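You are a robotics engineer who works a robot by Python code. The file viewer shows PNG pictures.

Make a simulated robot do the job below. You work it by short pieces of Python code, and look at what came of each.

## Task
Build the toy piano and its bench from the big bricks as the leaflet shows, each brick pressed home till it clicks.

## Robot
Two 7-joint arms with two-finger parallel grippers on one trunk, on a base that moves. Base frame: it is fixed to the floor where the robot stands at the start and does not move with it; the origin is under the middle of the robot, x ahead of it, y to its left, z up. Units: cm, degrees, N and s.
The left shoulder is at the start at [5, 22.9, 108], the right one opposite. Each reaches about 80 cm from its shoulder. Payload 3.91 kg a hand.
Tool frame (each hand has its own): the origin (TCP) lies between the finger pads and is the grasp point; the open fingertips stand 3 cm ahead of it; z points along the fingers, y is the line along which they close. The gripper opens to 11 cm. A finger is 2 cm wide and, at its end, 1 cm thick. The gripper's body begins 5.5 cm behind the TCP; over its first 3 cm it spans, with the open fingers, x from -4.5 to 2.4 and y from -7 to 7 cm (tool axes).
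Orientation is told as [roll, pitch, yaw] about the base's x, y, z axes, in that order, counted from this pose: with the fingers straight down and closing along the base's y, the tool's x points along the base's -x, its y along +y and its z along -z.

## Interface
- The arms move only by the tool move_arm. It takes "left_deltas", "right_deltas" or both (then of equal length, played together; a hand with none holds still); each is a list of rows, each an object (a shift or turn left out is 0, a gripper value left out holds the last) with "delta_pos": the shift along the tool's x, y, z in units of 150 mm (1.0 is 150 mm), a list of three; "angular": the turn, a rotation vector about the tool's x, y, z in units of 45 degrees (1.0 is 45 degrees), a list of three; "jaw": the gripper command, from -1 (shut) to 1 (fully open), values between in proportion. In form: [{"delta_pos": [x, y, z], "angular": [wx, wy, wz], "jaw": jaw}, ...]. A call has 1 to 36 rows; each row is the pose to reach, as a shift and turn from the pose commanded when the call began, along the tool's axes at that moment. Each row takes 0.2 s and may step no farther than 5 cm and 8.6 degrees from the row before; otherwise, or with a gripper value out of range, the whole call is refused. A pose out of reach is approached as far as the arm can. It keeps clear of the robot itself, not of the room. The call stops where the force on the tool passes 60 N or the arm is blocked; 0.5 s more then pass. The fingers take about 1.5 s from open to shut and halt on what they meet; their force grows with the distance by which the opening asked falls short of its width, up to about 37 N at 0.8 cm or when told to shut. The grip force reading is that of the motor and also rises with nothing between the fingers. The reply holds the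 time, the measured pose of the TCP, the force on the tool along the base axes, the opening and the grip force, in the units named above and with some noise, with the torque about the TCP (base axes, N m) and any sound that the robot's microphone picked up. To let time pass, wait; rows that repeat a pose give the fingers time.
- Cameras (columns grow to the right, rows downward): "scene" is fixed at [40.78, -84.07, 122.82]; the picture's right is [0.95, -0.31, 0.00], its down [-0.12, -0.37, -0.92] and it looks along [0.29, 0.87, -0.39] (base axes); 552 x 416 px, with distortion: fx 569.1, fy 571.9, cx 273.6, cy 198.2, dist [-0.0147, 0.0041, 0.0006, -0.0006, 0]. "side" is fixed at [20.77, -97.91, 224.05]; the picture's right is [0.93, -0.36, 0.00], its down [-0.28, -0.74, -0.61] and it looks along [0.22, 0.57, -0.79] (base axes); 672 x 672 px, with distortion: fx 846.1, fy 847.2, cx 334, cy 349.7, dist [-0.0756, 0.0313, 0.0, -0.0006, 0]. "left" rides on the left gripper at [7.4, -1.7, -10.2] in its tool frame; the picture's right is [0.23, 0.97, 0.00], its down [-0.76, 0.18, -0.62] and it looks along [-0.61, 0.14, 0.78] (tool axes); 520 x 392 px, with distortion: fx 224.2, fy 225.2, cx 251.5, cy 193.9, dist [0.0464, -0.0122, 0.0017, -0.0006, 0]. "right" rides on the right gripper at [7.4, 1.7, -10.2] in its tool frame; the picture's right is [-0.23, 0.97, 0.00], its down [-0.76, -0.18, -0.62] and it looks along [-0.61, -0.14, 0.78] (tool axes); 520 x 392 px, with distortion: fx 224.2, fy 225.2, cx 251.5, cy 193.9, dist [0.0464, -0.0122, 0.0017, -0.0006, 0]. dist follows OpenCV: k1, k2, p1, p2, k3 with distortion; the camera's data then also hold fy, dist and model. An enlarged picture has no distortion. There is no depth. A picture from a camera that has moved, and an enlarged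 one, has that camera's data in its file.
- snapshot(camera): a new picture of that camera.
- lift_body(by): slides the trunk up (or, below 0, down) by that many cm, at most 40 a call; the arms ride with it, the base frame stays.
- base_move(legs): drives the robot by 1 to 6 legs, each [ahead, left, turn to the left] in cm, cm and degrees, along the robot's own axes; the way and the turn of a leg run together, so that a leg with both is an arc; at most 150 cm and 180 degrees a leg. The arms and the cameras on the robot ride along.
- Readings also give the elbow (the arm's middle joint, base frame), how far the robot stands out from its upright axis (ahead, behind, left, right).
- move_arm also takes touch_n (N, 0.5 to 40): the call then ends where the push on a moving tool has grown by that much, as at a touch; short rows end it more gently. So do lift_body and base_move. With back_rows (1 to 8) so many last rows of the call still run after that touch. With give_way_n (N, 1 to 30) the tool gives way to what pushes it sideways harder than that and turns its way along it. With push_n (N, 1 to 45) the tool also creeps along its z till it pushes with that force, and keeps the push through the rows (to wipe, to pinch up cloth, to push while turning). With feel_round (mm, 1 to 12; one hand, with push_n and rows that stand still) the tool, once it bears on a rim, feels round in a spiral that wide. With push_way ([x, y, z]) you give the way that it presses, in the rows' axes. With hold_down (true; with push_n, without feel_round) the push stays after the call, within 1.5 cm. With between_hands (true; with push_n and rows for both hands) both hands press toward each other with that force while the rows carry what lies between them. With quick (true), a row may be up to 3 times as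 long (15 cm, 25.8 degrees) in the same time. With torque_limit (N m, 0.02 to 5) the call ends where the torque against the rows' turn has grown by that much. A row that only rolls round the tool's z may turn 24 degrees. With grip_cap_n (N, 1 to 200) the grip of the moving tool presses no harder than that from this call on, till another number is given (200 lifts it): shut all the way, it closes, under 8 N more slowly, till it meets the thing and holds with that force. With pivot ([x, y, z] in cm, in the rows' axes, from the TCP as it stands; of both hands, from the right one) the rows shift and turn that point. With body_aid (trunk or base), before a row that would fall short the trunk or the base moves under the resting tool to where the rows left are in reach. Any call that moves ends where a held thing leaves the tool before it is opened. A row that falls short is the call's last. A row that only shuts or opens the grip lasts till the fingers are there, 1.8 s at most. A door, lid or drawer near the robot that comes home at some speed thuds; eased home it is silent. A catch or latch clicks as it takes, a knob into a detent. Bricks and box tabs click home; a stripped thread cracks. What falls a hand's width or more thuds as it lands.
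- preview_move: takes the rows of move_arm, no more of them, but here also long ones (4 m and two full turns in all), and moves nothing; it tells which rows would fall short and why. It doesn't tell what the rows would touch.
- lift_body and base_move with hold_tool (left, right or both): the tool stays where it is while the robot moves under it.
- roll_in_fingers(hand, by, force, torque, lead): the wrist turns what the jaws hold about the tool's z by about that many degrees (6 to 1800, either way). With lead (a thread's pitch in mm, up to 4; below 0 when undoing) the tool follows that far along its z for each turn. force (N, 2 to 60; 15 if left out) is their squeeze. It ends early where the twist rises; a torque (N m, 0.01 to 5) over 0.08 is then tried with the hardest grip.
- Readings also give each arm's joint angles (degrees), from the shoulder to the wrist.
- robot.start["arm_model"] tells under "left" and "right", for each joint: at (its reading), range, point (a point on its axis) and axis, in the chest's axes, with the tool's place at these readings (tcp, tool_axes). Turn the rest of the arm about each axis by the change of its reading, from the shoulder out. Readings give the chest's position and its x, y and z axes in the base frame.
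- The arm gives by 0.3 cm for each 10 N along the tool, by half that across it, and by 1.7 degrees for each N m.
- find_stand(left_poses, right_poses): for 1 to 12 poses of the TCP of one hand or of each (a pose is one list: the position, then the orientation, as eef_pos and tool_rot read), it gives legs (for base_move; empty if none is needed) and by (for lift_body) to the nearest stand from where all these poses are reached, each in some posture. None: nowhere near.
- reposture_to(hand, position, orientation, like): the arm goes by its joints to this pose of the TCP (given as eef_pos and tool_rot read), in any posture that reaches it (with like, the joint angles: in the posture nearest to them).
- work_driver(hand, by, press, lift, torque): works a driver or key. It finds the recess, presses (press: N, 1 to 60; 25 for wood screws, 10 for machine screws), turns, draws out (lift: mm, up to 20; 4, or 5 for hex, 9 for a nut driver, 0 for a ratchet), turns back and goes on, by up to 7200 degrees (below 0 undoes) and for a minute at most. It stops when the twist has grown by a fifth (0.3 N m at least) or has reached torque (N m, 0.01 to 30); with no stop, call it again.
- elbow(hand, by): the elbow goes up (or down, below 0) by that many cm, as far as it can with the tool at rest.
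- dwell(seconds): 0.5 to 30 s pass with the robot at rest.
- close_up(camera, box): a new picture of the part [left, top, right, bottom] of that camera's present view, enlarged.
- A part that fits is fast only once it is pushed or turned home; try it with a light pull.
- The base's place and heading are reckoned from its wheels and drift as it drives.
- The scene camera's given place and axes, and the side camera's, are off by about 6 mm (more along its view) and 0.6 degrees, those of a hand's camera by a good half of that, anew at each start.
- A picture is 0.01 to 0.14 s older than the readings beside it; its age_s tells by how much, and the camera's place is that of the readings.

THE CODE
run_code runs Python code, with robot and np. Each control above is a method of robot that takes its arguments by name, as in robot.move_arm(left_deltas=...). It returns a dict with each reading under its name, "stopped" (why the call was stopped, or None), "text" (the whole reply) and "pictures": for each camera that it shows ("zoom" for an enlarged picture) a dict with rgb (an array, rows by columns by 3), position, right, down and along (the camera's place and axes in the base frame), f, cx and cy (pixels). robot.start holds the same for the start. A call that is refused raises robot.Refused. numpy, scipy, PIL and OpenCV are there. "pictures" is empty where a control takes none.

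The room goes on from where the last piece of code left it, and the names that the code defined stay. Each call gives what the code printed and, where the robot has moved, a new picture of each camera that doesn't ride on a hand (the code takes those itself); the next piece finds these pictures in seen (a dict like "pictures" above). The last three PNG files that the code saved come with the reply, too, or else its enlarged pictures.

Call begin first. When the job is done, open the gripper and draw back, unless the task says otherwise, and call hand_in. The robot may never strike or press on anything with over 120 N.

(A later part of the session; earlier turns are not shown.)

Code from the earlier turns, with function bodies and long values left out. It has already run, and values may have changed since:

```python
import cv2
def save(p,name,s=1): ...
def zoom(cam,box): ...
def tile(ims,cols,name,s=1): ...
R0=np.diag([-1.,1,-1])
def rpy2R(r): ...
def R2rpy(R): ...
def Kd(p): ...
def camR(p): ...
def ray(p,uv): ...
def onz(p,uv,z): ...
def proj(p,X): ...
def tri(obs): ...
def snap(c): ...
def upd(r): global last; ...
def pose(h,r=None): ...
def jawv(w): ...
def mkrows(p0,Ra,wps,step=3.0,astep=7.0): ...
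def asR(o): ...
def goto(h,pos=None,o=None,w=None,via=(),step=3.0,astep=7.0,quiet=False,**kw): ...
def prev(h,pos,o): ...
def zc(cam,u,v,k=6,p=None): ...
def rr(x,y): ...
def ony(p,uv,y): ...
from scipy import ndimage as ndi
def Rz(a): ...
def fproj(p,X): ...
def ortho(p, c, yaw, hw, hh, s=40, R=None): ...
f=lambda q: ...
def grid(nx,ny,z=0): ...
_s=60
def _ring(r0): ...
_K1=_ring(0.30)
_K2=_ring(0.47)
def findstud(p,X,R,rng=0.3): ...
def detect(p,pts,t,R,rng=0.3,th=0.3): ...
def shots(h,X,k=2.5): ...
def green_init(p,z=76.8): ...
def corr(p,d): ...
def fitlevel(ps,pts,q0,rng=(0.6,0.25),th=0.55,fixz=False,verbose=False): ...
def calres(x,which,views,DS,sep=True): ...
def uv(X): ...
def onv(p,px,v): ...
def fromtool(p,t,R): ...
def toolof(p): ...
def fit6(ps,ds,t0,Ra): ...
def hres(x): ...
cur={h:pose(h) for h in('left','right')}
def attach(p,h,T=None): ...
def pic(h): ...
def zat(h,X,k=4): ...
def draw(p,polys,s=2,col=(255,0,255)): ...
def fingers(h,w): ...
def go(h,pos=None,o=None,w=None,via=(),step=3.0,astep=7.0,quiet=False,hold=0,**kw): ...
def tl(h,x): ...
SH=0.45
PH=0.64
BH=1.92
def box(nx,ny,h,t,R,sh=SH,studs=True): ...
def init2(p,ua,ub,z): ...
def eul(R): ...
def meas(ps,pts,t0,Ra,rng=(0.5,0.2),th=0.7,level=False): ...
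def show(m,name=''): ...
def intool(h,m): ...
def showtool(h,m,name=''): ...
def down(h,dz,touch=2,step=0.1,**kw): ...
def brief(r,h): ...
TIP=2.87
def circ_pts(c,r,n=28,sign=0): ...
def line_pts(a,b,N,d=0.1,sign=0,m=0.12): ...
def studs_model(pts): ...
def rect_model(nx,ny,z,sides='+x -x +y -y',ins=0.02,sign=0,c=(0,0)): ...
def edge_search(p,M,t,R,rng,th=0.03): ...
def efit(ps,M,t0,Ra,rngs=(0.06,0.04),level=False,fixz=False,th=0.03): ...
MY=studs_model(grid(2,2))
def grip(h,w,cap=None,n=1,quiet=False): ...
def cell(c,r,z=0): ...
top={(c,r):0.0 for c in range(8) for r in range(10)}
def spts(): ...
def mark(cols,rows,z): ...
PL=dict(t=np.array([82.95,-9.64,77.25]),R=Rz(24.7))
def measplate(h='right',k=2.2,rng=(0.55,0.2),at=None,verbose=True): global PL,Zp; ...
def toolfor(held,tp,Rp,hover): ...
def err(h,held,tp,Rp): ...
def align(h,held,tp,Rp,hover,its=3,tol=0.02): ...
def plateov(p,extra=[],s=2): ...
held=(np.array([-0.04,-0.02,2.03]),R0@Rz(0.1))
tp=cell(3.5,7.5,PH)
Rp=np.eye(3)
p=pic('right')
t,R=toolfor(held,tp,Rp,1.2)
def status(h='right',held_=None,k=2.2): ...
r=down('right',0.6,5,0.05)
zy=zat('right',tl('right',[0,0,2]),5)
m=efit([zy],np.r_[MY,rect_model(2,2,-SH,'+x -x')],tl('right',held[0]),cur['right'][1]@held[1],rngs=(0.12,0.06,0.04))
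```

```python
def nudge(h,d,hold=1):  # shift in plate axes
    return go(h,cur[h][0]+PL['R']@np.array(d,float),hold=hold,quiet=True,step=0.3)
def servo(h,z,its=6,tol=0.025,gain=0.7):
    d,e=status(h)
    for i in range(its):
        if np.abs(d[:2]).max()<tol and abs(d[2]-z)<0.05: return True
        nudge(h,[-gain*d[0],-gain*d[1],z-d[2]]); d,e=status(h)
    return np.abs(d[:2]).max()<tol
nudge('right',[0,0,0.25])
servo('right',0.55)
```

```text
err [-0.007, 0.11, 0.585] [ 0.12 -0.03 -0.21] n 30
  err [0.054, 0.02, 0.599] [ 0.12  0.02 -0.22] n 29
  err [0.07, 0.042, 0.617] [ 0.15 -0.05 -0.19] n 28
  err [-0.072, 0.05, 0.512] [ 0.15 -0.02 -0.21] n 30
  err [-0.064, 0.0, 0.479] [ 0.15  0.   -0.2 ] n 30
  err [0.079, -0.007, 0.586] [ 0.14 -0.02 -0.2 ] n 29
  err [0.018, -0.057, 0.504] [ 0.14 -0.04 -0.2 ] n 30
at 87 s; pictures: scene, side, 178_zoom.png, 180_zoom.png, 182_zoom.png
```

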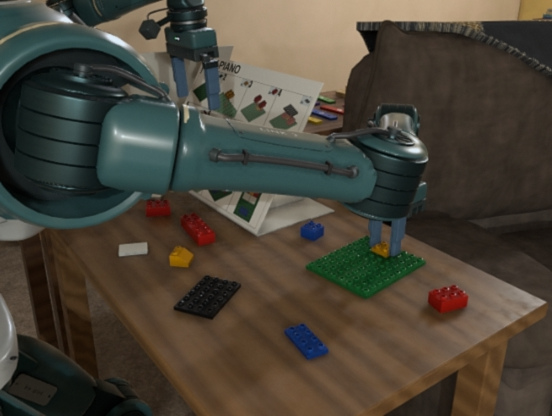

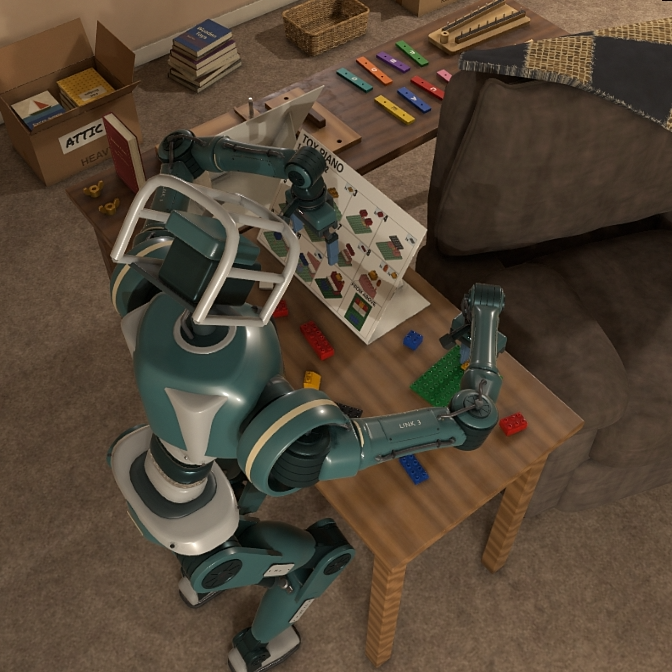

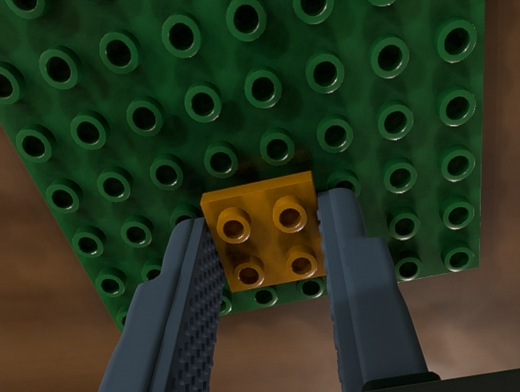

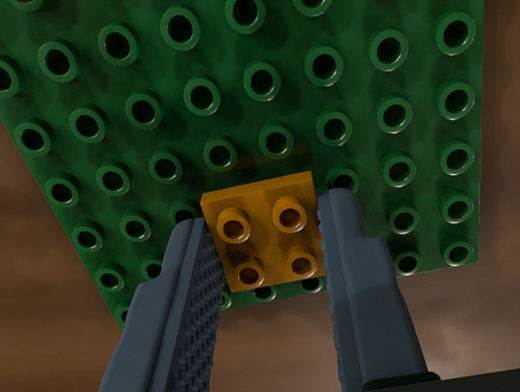

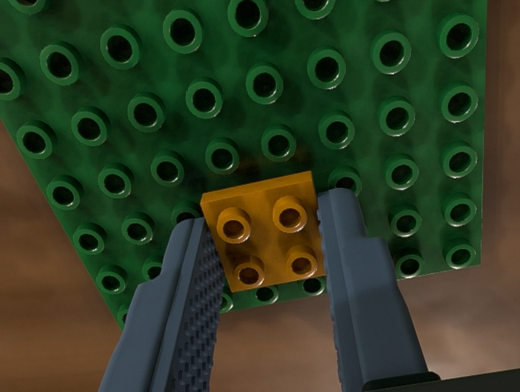

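```python
def servo(h,z,its=12,tol=0.035,gain=0.6):
    d,e=status(h)
    for i in range(its):
        if np.hypot(*d[:2])<tol: return True
        dz=z-d[2] if abs(z-d[2])>0.08 else 0
        nudge(h,[-gain*d[0],-gain*d[1],dz]); d,e=status(h)
    return np.hypot(*d[:2])<tol
def tz(h,dz,step=0.05,**kw):  # straight along the tool's z
    t,R=cur[h]; return go(h,t+R[:,2]*dz,step=step,quiet=True,**kw)
ok=servo('right',0.58)
if ok:
    r=tz('right',0.7,touch_n=6);status()
zy=zat('right',tl('right',[0,0,2]),5)
save({'rgb':draw(zy,box(2,2,PH,PL['t']+PL['R']@tp,PL['R']),2)},'a.png')
```

```text
err [0.018, -0.057, 0.504] [ 0.13 -0.04 -0.2 ] n 30
  err [-0.06, 0.009, 0.485] [ 0.13 -0.02 -0.22] n 30
  err [0.007, -0.081, 0.564] [ 0.14 -0.02 -0.2 ] n 30
  err [0.006, 0.066, 0.586] [ 0.16 -0.02 -0.2 ] n 30
  err [0.012, -0.07, 0.58] [ 0.13 -0.   -0.19] n 30
  err [-0.058, 0.003, 0.593] [ 0.13 -0.05 -0.21] n 30
  err [-0.011, 0.059, 0.559] [ 0.15  0.   -0.21] n 30
  err [-0.046, -0.001, 0.599] [ 0.12 -0.07 -0.2 ] n 30
  err [0.003, -0.086, 0.557] [ 0.15  0.01 -0.19] n 30
  err [0.079, 0.006, 0.574] [ 0.16 -0.01 -0.19] n 29
  err [-0.039, 0.013, 0.605] [ 0.13 -0.06 -0.21] n 30
  err [-0.048, 0.015, 0.594] [ 0.13 -0.02 -0.21] n 30
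  err [0.024, -0.061, 0.581] [ 0.16  0.02 -0.2 ] n 30
at 93 s; pictures: scene, side, a.png
```

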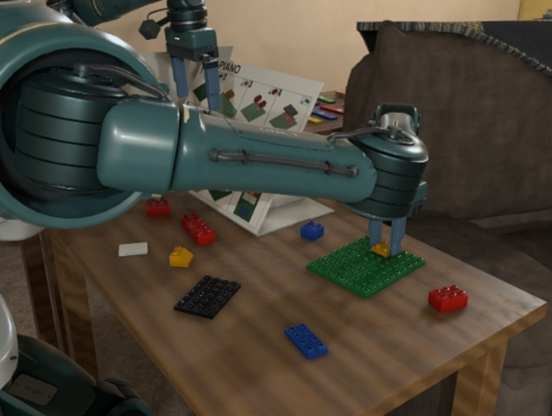

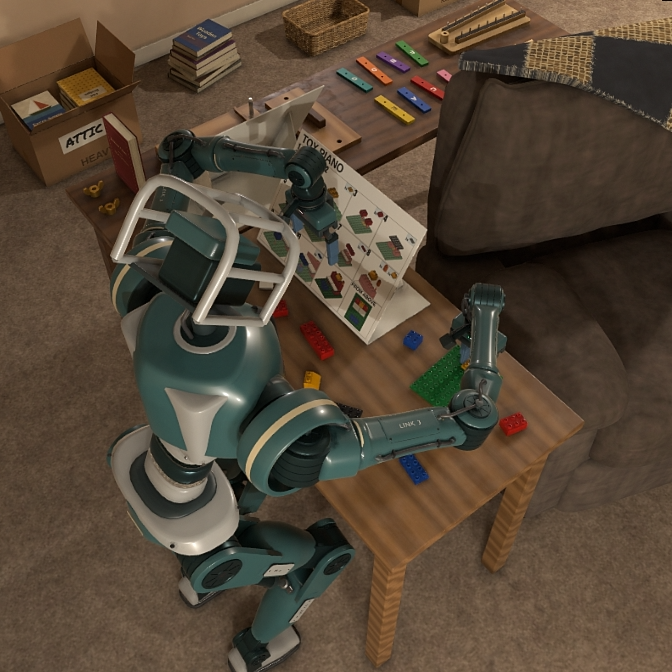

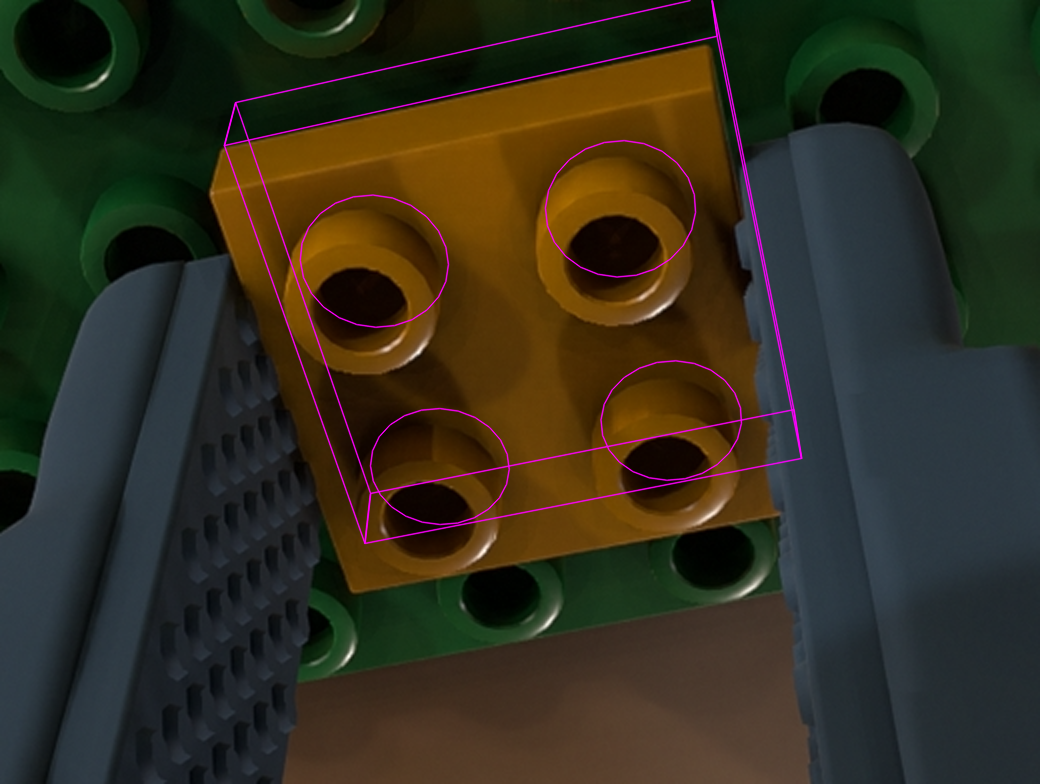

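```python
def nudge(h,d,hold=1,**kw):
    return go(h,cur[h][0]+PL['R']@np.array(d,float),hold=hold,quiet=True,step=0.3,**kw)
d,e=status()
for i in range(4):
    nudge('right',[-d[0],-d[1],0],touch_n=6); d,e=status()
print('vertical')
for dz in (0.1,-0.1):
    tz('right',-dz,hold=1);status()
save(Zp,'a.png')
```

```text
err [0.025, -0.061, 0.58] [ 0.16  0.02 -0.19] n 30
  err [-0.015, -0.007, 0.6] [ 0.12 -0.04 -0.23] n 30
  err [0.002, 0.007, 0.608] [ 0.15 -0.01 -0.2 ] n 30
  err [0.003, 0.014, 0.609] [ 0.15 -0.02 -0.19] n 30
  err [0.002, 0.011, 0.606] [ 0.14 -0.02 -0.2 ] n 30
vertical
  err [0.074, 0.085, 0.609] [ 0.14 -0.02 -0.2 ] n 29
  err [0.069, 0.085, 0.604] [ 0.13  0.   -0.2 ] n 30
at 97 s; pictures: scene, side, a.png
```

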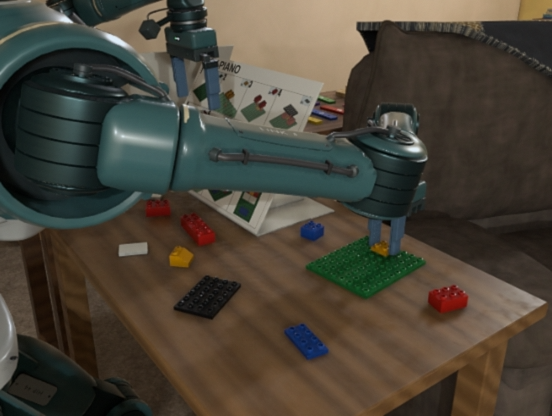

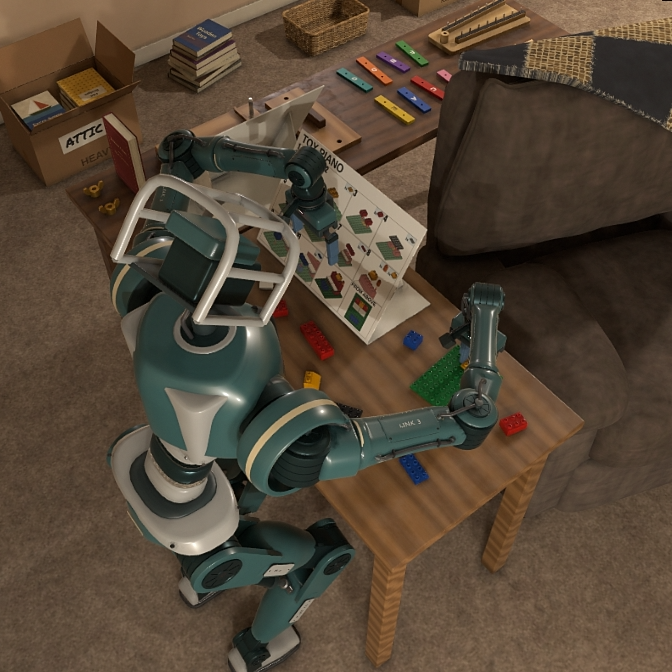

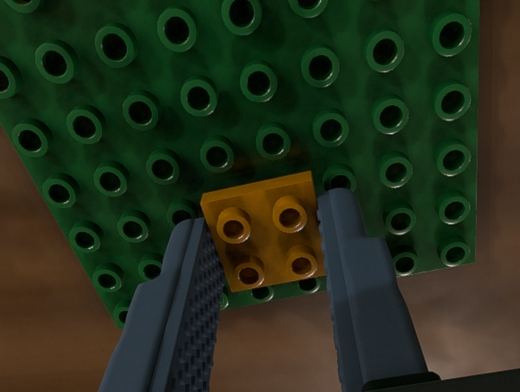

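```python
def servo(h,z,its=6,tol=0.022,gain=0.9):
    d,e=status(h)
    for i in range(its):
        if np.hypot(*d[:2])<tol and abs(z-d[2])<0.12: return True
        dz=z-d[2] if abs(z-d[2])>0.06 else 0
        r=nudge(h,[-gain*d[0],-gain*d[1],dz],touch_n=5); d,e=status(h)
        if r['stopped']: return False
    return np.hypot(*d[:2])<tol
ok=servo('right',0.58)
if ok:
    r=tz('right',0.7,touch_n=6);status()
zy=zat('right',tl('right',[0,0,2]),5)
m=efit([zy],np.r_[MY,rect_model(2,2,-SH,'+x -x')],tl('right',held[0]),cur['right'][1]@held[1],rngs=(0.12,0.06,0.04));showtool('right',m)
save({'rgb':draw(zy,box(2,2,PH,PL['t']+PL['R']@tp,PL['R']),2)},'a.png')
```

```text
err [0.07, 0.085, 0.603] [ 0.14  0.01 -0.2 ] n 30
  err [0.001, 0.015, 0.499] [ 0.14 -0.04 -0.2 ] n 30
t=101.1 right pos=[87.32 -7.5  80.19] rot=[ 0.2 -0.1 24.4] F=[-0.3 -0.3  0.4] T=[ 0.01 -0.02  0.01] w=3.12 gf=21.5 stop=stopped in row 13 (right hand): the force on the tool changed by as much as was asked; the commanded pose now  
  err [0.035, -0.001, 0.288] [ 0.12 -0.01  0.01] n 30
 in tool [-0.063, -0.026, 2.073] rot [ 0.45 -0.84  0.18]
at 101 s; pictures: scene, side, a.png
```

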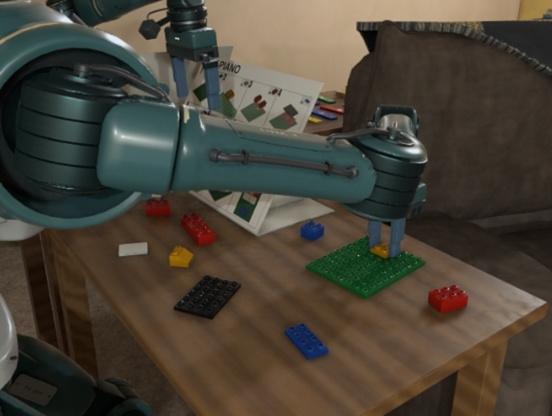

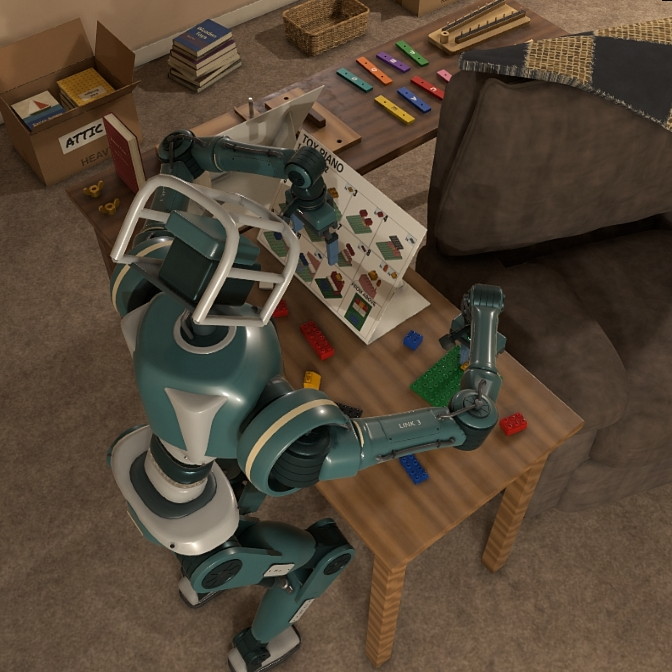

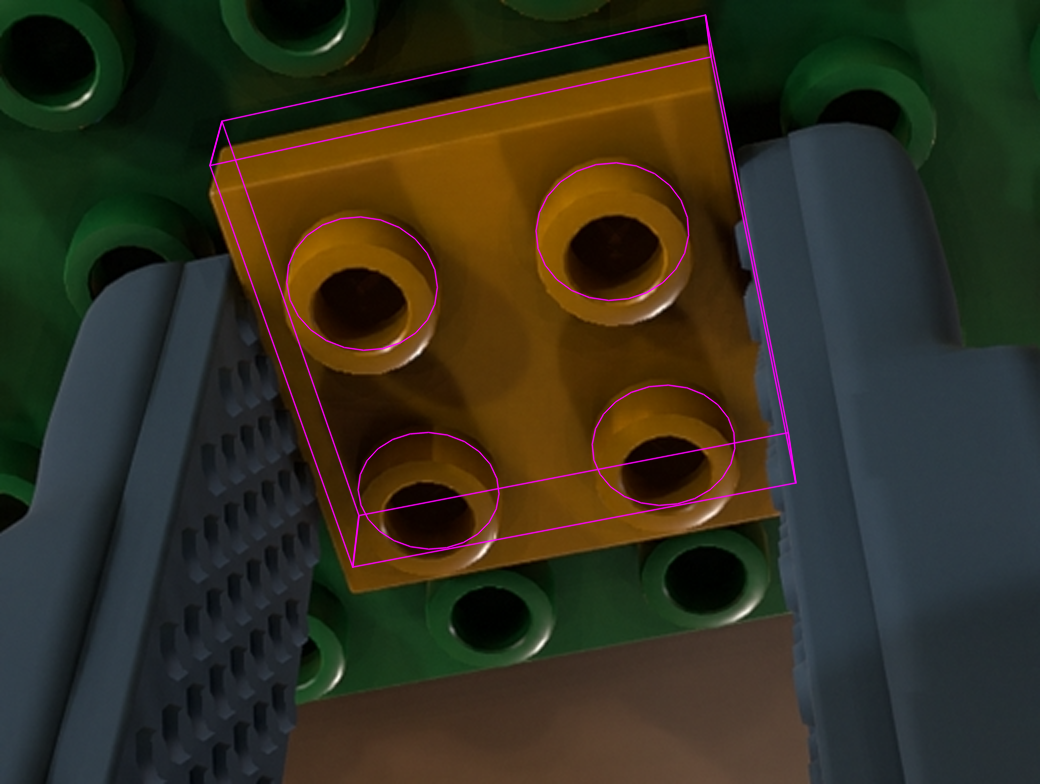

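```python
def push(h,n,rows=8,**kw):
    r=upd(robot.move_arm(**{h+'_deltas':[{'delta_pos':[0,0,0]} for _ in range(rows)]},push_n=n,**kw))
    cur[h]=pose(h);brief(r,h);return r
r=push('right',12,8);print(r['text'][-500:]);status()
zy=zat('right',tl('right',[0,0,2]),5)
m=efit([zy],np.r_[MY,rect_model(2,2,-SH,'+x -x')],tl('right',held[0]),cur['right'][1]@held[1],rngs=(0.12,0.06,0.04));showtool('right',m)
save({'rgb':draw(zy,box(2,2,PH,PL['t']+PL['R']@tp,PL['R']),2)},'a.png')
```

```text
t=102.9 right pos=[87.16 -7.59 80.01] rot=[ 0.  -0.2 24.5] F=[-1.3  -1.85 10.3 ] T=[-0.17  0.06  0.01] w=3.12 gf=21.5 stop= 
que: [-0.17, 0.06, 0.01]
right_gripper_width: 3.12
right_gripper_force: 21.5
right_joint angles: [75.2, 20.0, -82.8, 64.0, -103.4, 85.7, -144.0]
right_elbow: [71.05, -32.42, 101.58]
right joints allow a turn about the tool's z of: [340.0, -20.0]
trunk travel left (down, up): [-31.0, 19.3]
robot x, y, heading: [29.2, -11.84, 16.5]
stands out: [61.6, 29.5, 52.5, 38.3]
chest position: [29.24, -12.11, 108.84]
chest axes: [[0.9576, 0.2881, 0.0013], [-0.2881, 0.9576, -0.0002], [-0.0013, -0.0002, 1.0]]
  err [0.035, 0.003, 0.135] [-0.06 -0.08  0.03] n 30
 in tool [-0.062, -0.026, 2.072] rot [ 0.52 -0.88  0.2 ]
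at 103 s; pictures: scene, side, a.png
```

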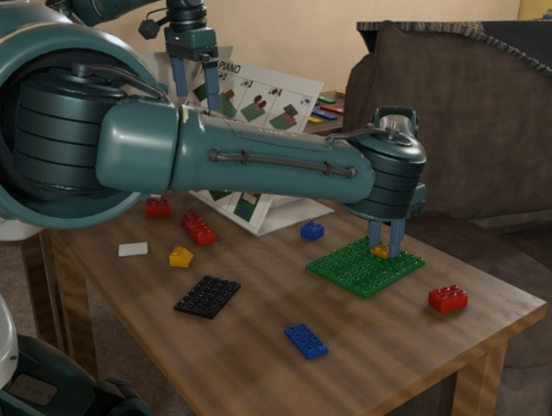

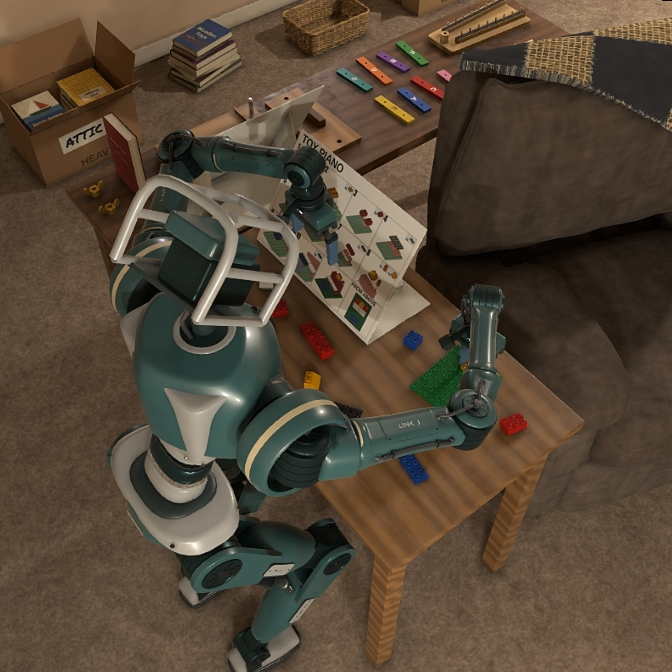

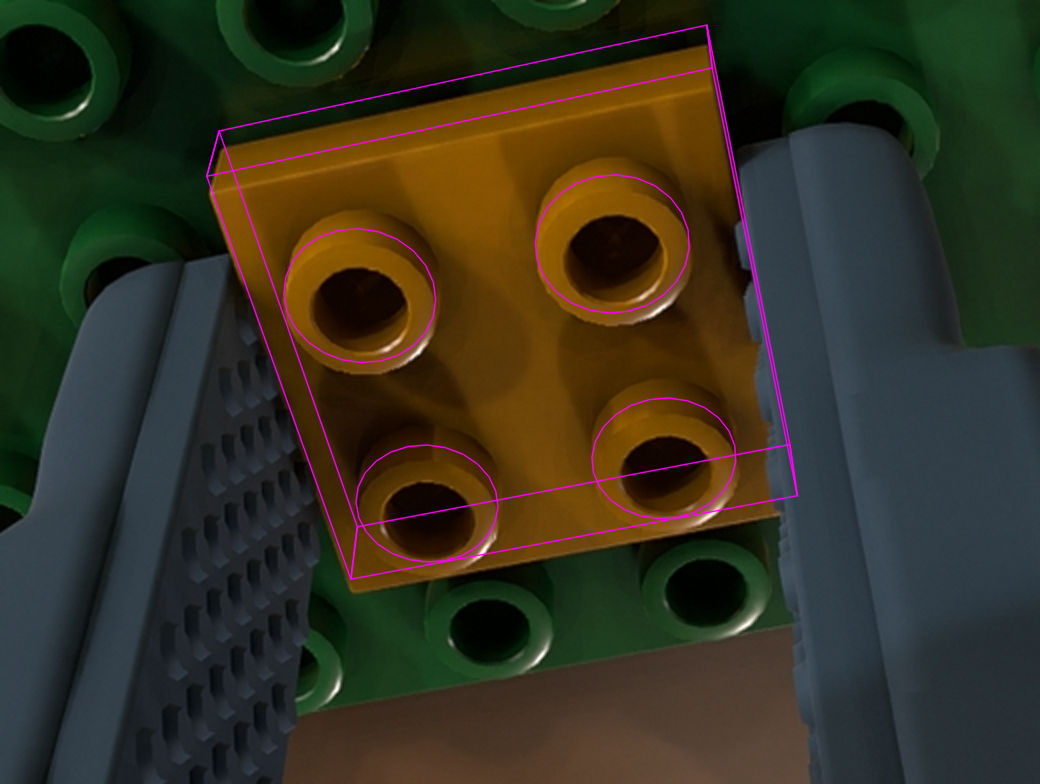

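```python
def part(h,nx,ny,tp,Rp,k=5,sides='+x -x',pts=None,level=False,guess=0.0,verbose=True):
    global Zq
    t0=PL['t']+PL['R']@(tp+[0,0,guess]);Ra=PL['R']@Rp
    pts=grid(nx,ny) if pts is None else pts
    Zq=zat(h,t0,k)
    m=meas([Zq],pts,t0,Ra,rng=(0.35,0.2),th=0.5,level=True) or dict(t=t0,R=Ra)
    M=studs_model(pts)
    if sides: M=np.r_[M,rect_model(nx,ny,-SH,sides)]
    m=efit([Zq],M,m['t'],m['R'],rngs=(0.08,0.05,0.04),level=level)
    d=PL['R'].T@(m['t']-PL['t'])-tp;e=eul(PL['R'].T@m['R']@Rp.T)
    if verbose: print('  part off',d.round(3).tolist(),e,m['good'],'/',m['n'])
    return m,d,e
r=tz('right',-0.2,step=0.1,touch_n=25);brief(r,'right')
r=grip('right',4.2,n=2)
r=tz('right',-2.0,step=0.5,hold=1)
measplate();m,d,e=part('right',2,2,tp,Rp)
save({'rgb':draw(Zq,box(2,2,PH,PL['t']+PL['R']@tp,PL['R']),2)},'a.png')
r=grip('right',0.6,n=1)
def presspose(c,z,yaw=0): 
    R=PL['R']@Rz(yaw)@R0; return PL['t']+PL['R']@np.array([c[0],c[1],z+TIP]),R
t,R=presspose(tp,PH+0.5);r=go('right',t,R,step=0.4,touch_n=4)
r=tz('right',0.7,step=0.08,touch_n=4)
r=push('right',25,14);print(r['text'][-300:])
measplate();print(PL['R'].T@(tl('right',[0,0,TIP])-PL['t'])-tp)
```

```text
t=103.7 right pos=[87.16 -7.59 80.01] rot=[ 0.  -0.2 24.5] F=[-0.2 -1.5  9.4] T=[-0.1   0.01  0.03] w=3.12 gf=21.7 stop= 
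t=104.9 right pos=[87.15 -7.6  80.01] rot=[-0.1 -0.1 24.4] F=[0.07 0.06 2.46] T=[-0.01  0.03 -0.01] w=4.22 gf=0.5 stop= 
t=106.1 right pos=[87.41 -7.43 81.67] rot=[-0.1 -0.1 24.4] F=[ 1.  -1.   0.3] T=[-0.01  0.02  0.  ] w=4.17 gf=0.1 stop= 
plate t [82.769, -9.648, 77.885] rpy [ 0.08 -0.1  24.59] n 32 / 32 e 0.0031
  part off [0.049, -0.002, 0.097] [ 0.21 -0.99  0.  ] 234 / 265
t=107.4 right pos=[87.4  -7.42 81.68] rot=[-0.1 -0.1 24.4] F=[ 0.13 -0.13  0.01] T=[ 0.03 -0.05  0.  ] w=0.54 gf=0.1 stop= 
t=107.9 right pos=[87.33 -7.7  81.29] rot=[-0.1 -0.1 24.4] F=[ 0.  -1.3  0. ] T=[-0.01  0.01 -0.01] w=0.54 gf=0.2 stop= 
t=110.3 right pos=[87.4  -7.63 80.85] rot=[-0.1 -0.1 24.4] F=[-0.9 -0.3  0. ] T=[-0.01  0.01 -0.02] w=0.54 gf=0.2 stop=stopped in row 9 (right hand): the force on the tool changed by as much as was asked; the commanded pose now l 
t=113.3 right pos=[87.4  -7.54 80.73] rot=[ 0.  -0.4 24.5] F=[-2.5  -2.87 21.68] T=[-0.12  0.18 -0.02] w=0.53 gf=0.0 stop= {'heard': 'click'}
t the tool's z of: [340.0, -20.0]
trunk travel left (down, up): [-31.0, 19.3]
robot x, y, heading: [29.2, -11.84, 16.5]
stands out: [61.5, 29.5, 52.5, 38.4]
chest position: [29.13, -12.16, 109.0]
chest axes: [[0.9576, 0.2882, 0.0026], [-0.2882, 0.9576, -0.0003], [-0.0026, -0.0004, 1.0]]
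heard: click
plate t [83.096, -9.544, 77.289] rpy [ 0.04 -0.01 24.56] n 35 / 35 e 0.0033
[-0.03  0.03 -0.07]
at 113 s; pictures: scene, side, a.png
```

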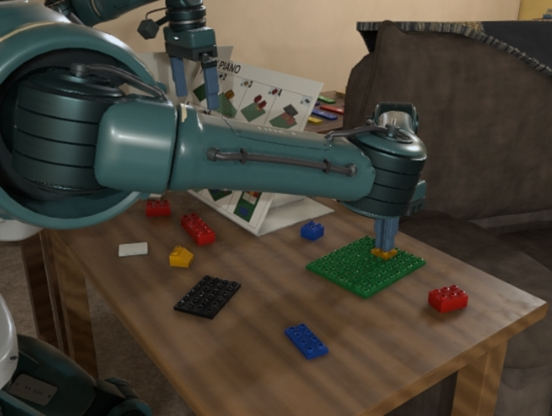

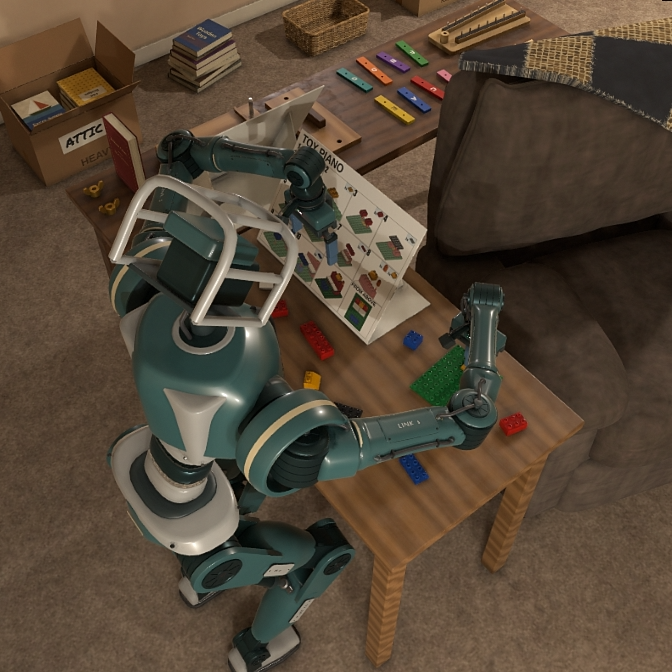

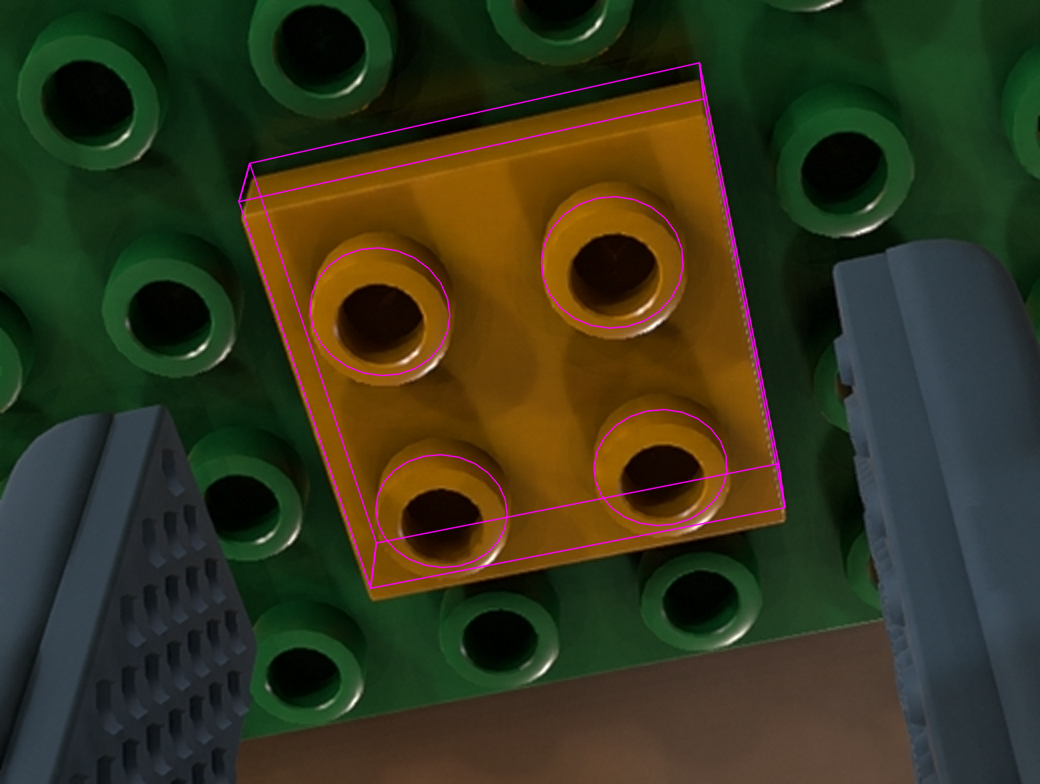

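```python
def sync(h): cur[h]=pose(h)
def up(h,dz,step=0.6,**kw):
    t,R=cur[h]
    rows=mkrows(t,R,[(t-R[:,2]*dz,R)],step);rows+=[dict(rows[-1])]
    r=upd(robot.move_arm(**{h+'_deltas':rows},**kw));sync(h)
    if r['stopped'] or 'heard' in r: brief(r,h)
    return r
def scoremap(p,c,hw):
    n=int(hw*_s); k=np.arange(-n,n+1)/_s; A,B=np.meshgrid(k,k)
    Y=np.array(c)+A[...,None]*np.array([1,0,0])+B[...,None]*np.array([0,1,0])
    u=fproj(p,Y).astype(np.float32)
    g=cv2.remap(np.log(np.asarray(p['rgb']).astype(np.float32).max(2)+25),u[...,0],u[...,1],cv2.INTER_CUBIC,borderMode=cv2.BORDER_REPLICATE)
    g=cv2.GaussianBlur(g,(0,0),1.5)
    gx=cv2.Sobel(g,cv2.CV_32F,1,0)/8;gy=cv2.Sobel(g,cv2.CV_32F,0,1)/8
    w=1/(np.hypot(gx,gy)+0.04);gx*=w;gy*=w
    F=lambda a,b:cv2.filter2D(a,-1,b)
    return F(gx,_K1[0])+F(gy,_K1[1])-0.7*(F(gx,_K2[0])+F(gy,_K2[1])),k
def locate(p,pts,c,rad=2.5,yaws=np.arange(-90,90,2.)):
    ext=np.abs(pts[:,:2]).max()*1.5+rad+0.7
    sc,k=scoremap(p,c,ext); sc=ndi.maximum_filter(sc,9)[::3,::3];k=k[::3];n=len(k)//2;s=1/(k[1]-k[0]);m=int(rad*s);best=(-9,)
    for y in yaws:
        o=np.round((pts@Rz(y).T)[:,:2]*s).astype(int)
        acc=sum(sc[n+b-m:n+b+m+1,n+a-m:n+a+m+1] for a,b in o)/len(o)
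        i,j=np.unravel_index(acc.argmax(),acc.shape)
        if acc[i,j]>best[0]: best=(acc[i,j],c[0]+k[n-m+j],c[1]+k[n-m+i],y)
    return np.array([best[1],best[2],c[2]]),best[3],best[0]
TZ=76.15
def see(h,nx,ny,H,c,yaw=None,k=3.5,rad=2.5,pts=None,name='a.png',sides='+x -x +y -y'):
    pts=grid(nx,ny) if pts is None else pts
    c=np.array([c[0],c[1],TZ+H+SH]);z=zat(h,c,k)
    t,y,s=locate(z,pts,c,rad,np.arange(-90,90,2.) if yaw is None else yaw+np.arange(-16,17,2.))
    m=meas([z],pts,t,Rz(y),rng=(0.4,0.2),th=0.4,level=True)
    m=efit([z],np.r_[studs_model(pts),rect_model(nx,ny,-SH,sides)],m['t'],m['R'],rngs=(0.08,0.05),level=True)
    print('score %.2f'%s,end=' ');show(m,'seen')
    if name: save({'rgb':draw(z,box(nx,ny,H,m['t'],m['R']),2)},name)
    return m
up('right',3.0)
measplate();m,d,e=part('right',2,2,tp,Rp)
save({'rgb':draw(Zq,box(2,2,PH,PL['t']+PL['R']@tp,PL['R']),2)},'b.png')
mark([3,4],[7,8],PH)
r=go('right',[88,-22.5,86],[0,0,10],w=6,via=[(cur['right'][0]+[0,0,2.5],cur['right'][1])],hold=1)
mR=see('right',3,2,BH,[89.8,-23.3])
```

```text
plate t [82.917, -9.53, 77.149] rpy [ 0.14 -0.04 24.45] n 34 / 34 e 0.0018
  part off [0.056, -0.007, -0.087] [-0.51 -1.11 -0.29] 154 / 193
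t=116.7 right pos=[ 88.07 -22.69  85.94] rot=[ 0.1 -0.1 10.4] F=[-1.   1.2  0. ] T=[ 0.02 -0.01  0.01] w=6.01 gf=0.0 stop= 
score 1.13 seen t [89.203, -23.449, 78.477] rpy [0.  0.  3.1] n 321 / 451 e 0.0089
at 117 s; pictures: scene, side, b.png, a.png
```

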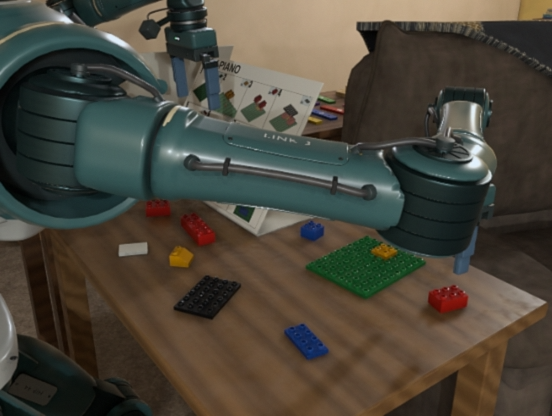

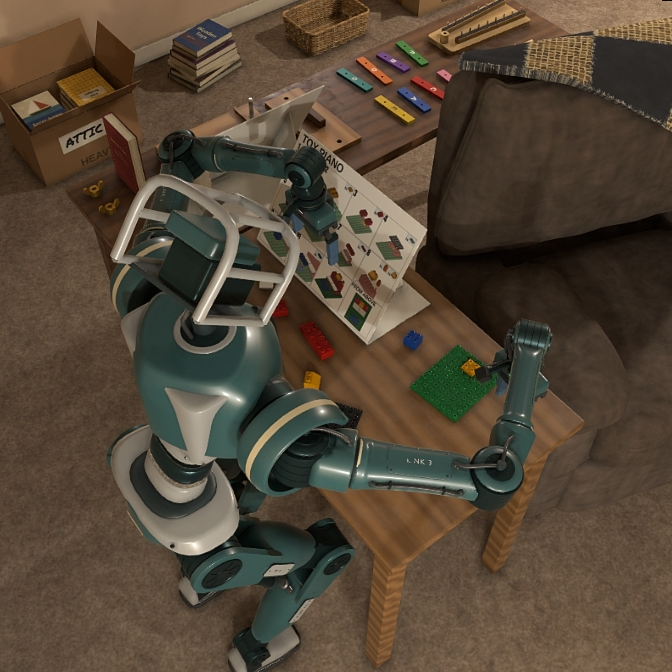

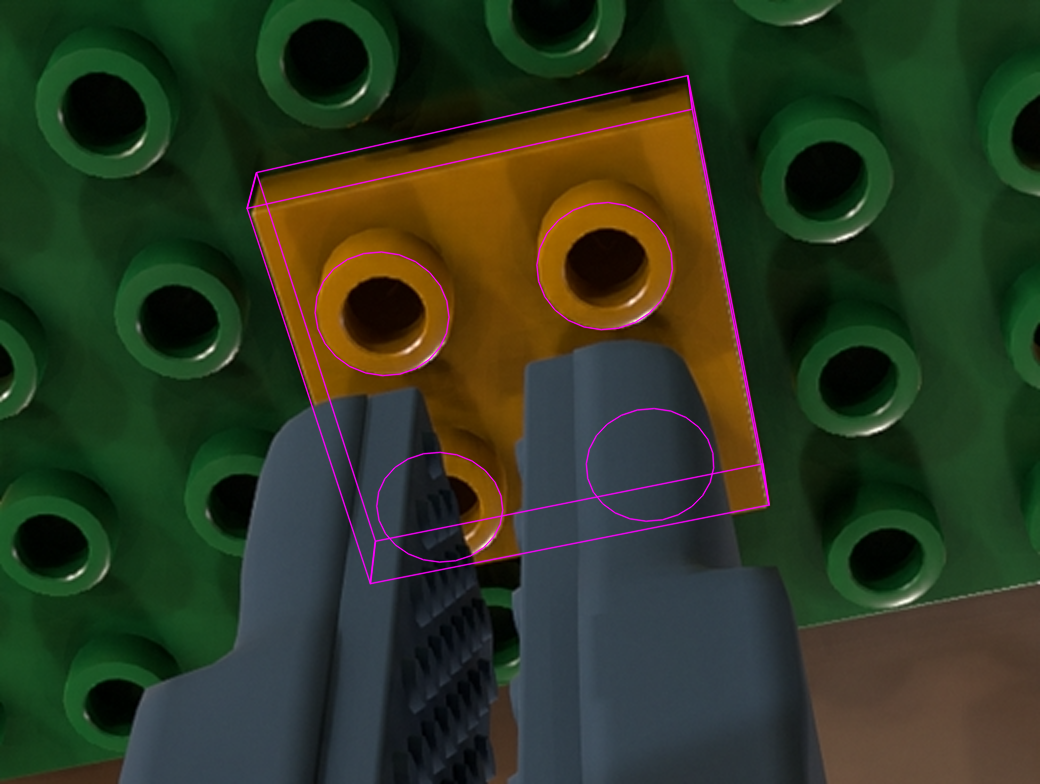

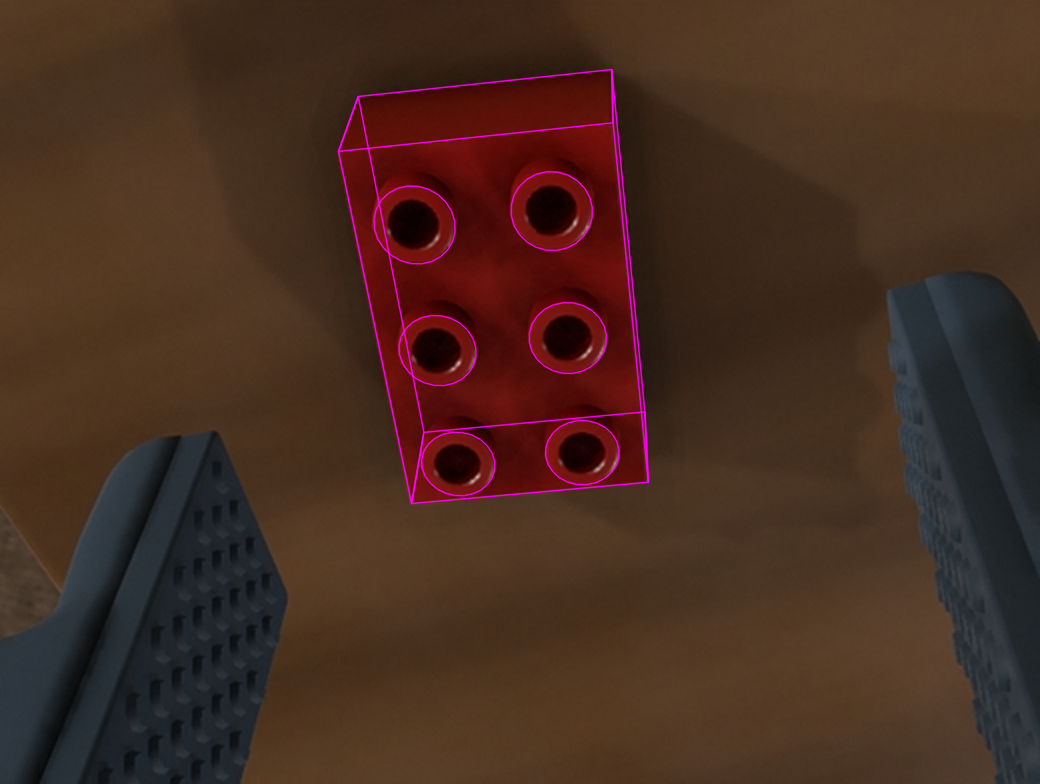

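```python
def refit(h,m,nx,ny,pts=None,k=4.5,sides='+x -x',level=True,rng=(0.5,0.2)):
    global Zq
    pts=grid(nx,ny) if pts is None else pts
    Zq=zat(h,m['t'],k)
    m2=meas([Zq],pts,m['t'],m['R'],rng=rng,th=0.45,level=True) or m
    M=studs_model(pts)
    if sides: M=np.r_[M,rect_model(nx,ny,-SH,sides)]
    return efit([Zq],M,m2['t'],m2['R'],rngs=(0.08,0.05,0.04),level=level)
def pick(h,m,nx,ny,H,depth,turn=0,w=None,cap=200,k=4.5,pts=None,off=(0,0),lift=4.0,fit=None):
    # turn: tool yaw relative to the part's x axis; depth: how far the tips reach below the part's top face
    across=ny*1.6 if turn%180==0 else nx*1.6
    sides='+x -x' if turn%180==0 else '+y -y'
    fit=fit or (lambda m,level=True,rng=(0.5,0.2):refit(h,m,nx,ny,pts,k,sides,level,rng))
    w=w or min(11,across+1.4)
    def tgt(m,dz): return m['t']+m['R']@np.array([off[0],off[1],TIP-SH-depth+dz]),m['R']@Rz(turn)@R0
    t,R=tgt(m,depth+1.2)
    r=go(h,t,R,w=w,via=[(t+[0,0,1.5],R)],hold=2,quiet=True)
    m=fit(m);showtool(h,m,'pre')
    t,R=tgt(m,0.25);r=go(h,t,R,step=0.4,touch_n=4,quiet=True,hold=1)
    assert not r['stopped']
    m=fit(m)
    t,R=tgt(m,0);r=go(h,t,cur[h][1],step=0.2,touch_n=4,quiet=True,hold=1)
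    m=fit(m);showtool(h,m,'at')
    r=grip(h,0,cap=cap,n=3)
    a,B=intool(h,m)
    r=go(h,cur[h][0]+[0,0,lift],step=1,hold=1,quiet=True)
    m=dict(t=tl(h,a),R=cur[h][1]@B);m=fit(m,level=False);showtool(h,m,'held');print('good',m['good'],m['n'],'w',r[h+'_gripper_width'])
    save({'rgb':draw(Zq,box(nx,ny,H,m['t'],m['R'],studs=pts is None),2)},'a.png')
    return intool(h,m)
held=pick('right',mR,3,2,BH,0.65)
```

```text
pre in tool [0.031, -0.093, 3.515] rot [ 0.   -0.    0.46]
at in tool [0.028, 0.021, 1.819] rot [ 0. -0. -0.]
t=120.8 right pos=[ 89.33 -23.58  80.35] rot=[0.2 0.  3.7] F=[-0.14  0.09  0.14] T=[-0.03  0.01  0.  ] w=3.02 gf=37.4 stop= 
held in tool [0.035, -0.022, 1.863] rot [ 0.17 -0.48  0.17]
good 321 383 w 3.02
at 122 s; pictures: scene, side, a.png
```

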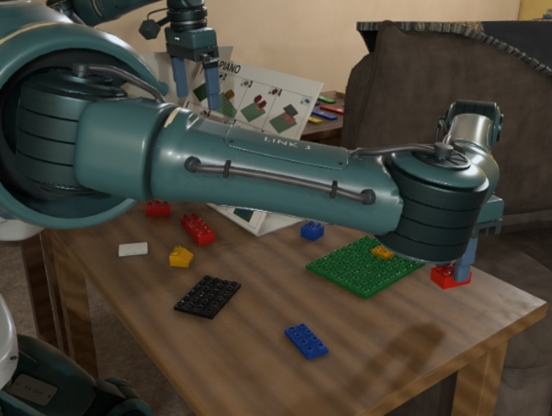

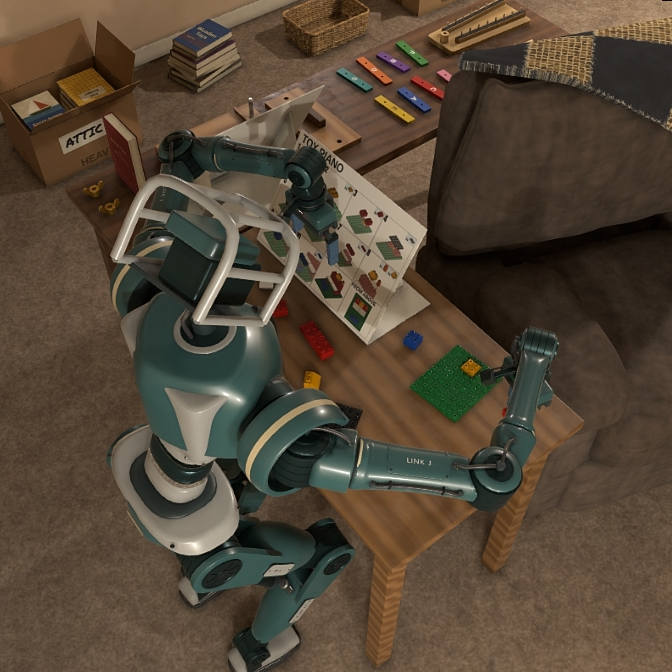

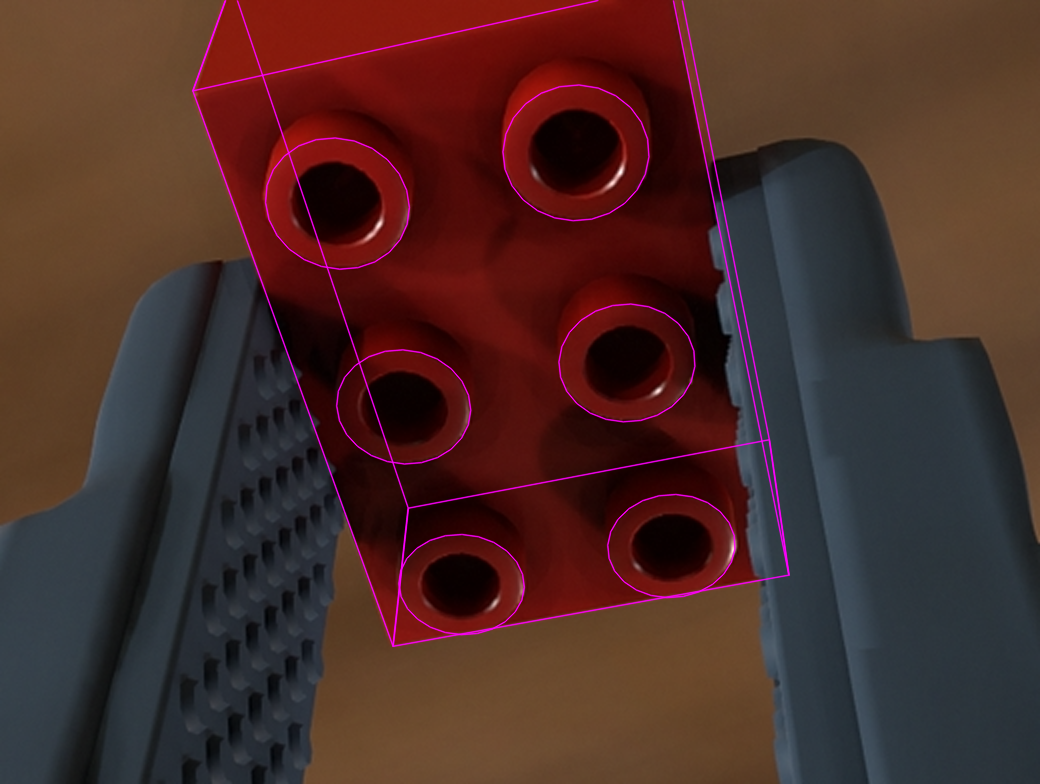

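```python
def heldfit(h,held,nx,ny,pts=None,k=4.5,level=True,sides=None):
    a,B=held
    if sides is None: sides='+x -x' if abs((R0@B)[0,0])>0.7 else '+y -y'
    m=refit(h,dict(t=tl(h,a),R=cur[h][1]@B),nx,ny,pts,k,sides,level,(0.3,0.2));showtool(h,m,'held');return intool(h,m)
def levelB(B): return R0@Rz(eul(R0@B)[2])
def approach(h,hover,high=4.0,via=(),ov=None):
    t,R=toolfor(held,tp,Rp,high)
    r=go(h,t,R,via=via,hold=1,quiet=True)
    measplate(h)
    p=pic(h);save({'rgb':plateov(p,ov() if ov else [])},'a.png')
    t,R=toolfor(held,tp,Rp,hover+0.5); r=go(h,t,R,step=1,hold=1,quiet=True,touch_n=4)
    assert not r['stopped']
    for i in range(3):
        d,e=status(h)
        if np.abs(e).max()<0.2 and i>0: break
        t,R=toolfor(held,tp,Rp,hover+0.1); r=go(h,t,R,step=0.4,hold=1,quiet=True,touch_n=4)
        assert not r['stopped']
    return servo(h,hover)
held=heldfit('right',(held[0],levelB(held[1])),3,2)
tp=cell(5.5,7,BH);Rp=np.eye(3)
ok=approach('right',0.8,ov=lambda:box(3,2,BH,PL['t']+PL['R']@tp,PL['R']))
print(ok)
if ok:
    r=tz('right',1.0,touch_n=6);status()
save({'rgb':plateov(Zp,box(3,2,BH,PL['t']+PL['R']@tp,PL['R']))},'b.png')
```

```text
held in tool [0.071, -0.013, 1.797] rot [ 0.   -0.    0.08]
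plate t [82.805, -9.675, 77.305] rpy [ 0.12 -0.21 24.36] n 25 / 25 e 0.0025
  err [-0.13, -0.049, 1.217] [-0.15  0.03  0.13] n 22
  err [0.005, -0.095, 1.005] [-0.23 -0.05  0.02] n 21
  err [-0.01, 0.069, 1.006] [0.53 0.01 0.07] n 24
  err [0.068, -0.019, 0.848] [-0.19  0.01  0.05] n 21
  err [-0.077, -0.011, 0.857] [-0.2  -0.07  0.09] n 21
  err [0.056, -0.032, 0.824] [-0.22 -0.01  0.03] n 21
  err [-0.01, 0.051, 0.844] [-0.19 -0.04  0.08] n 23
  err [0.044, -0.056, 0.805] [-0.21  0.02  0.02] n 20
  err [-0.016, 0.034, 0.815] [-0.16 -0.03  0.08] n 22
  err [-0.011, 0.045, 0.828] [-0.17 -0.02  0.06] n 23
False
at 131 s; pictures: scene, side, a.png, b.png
```

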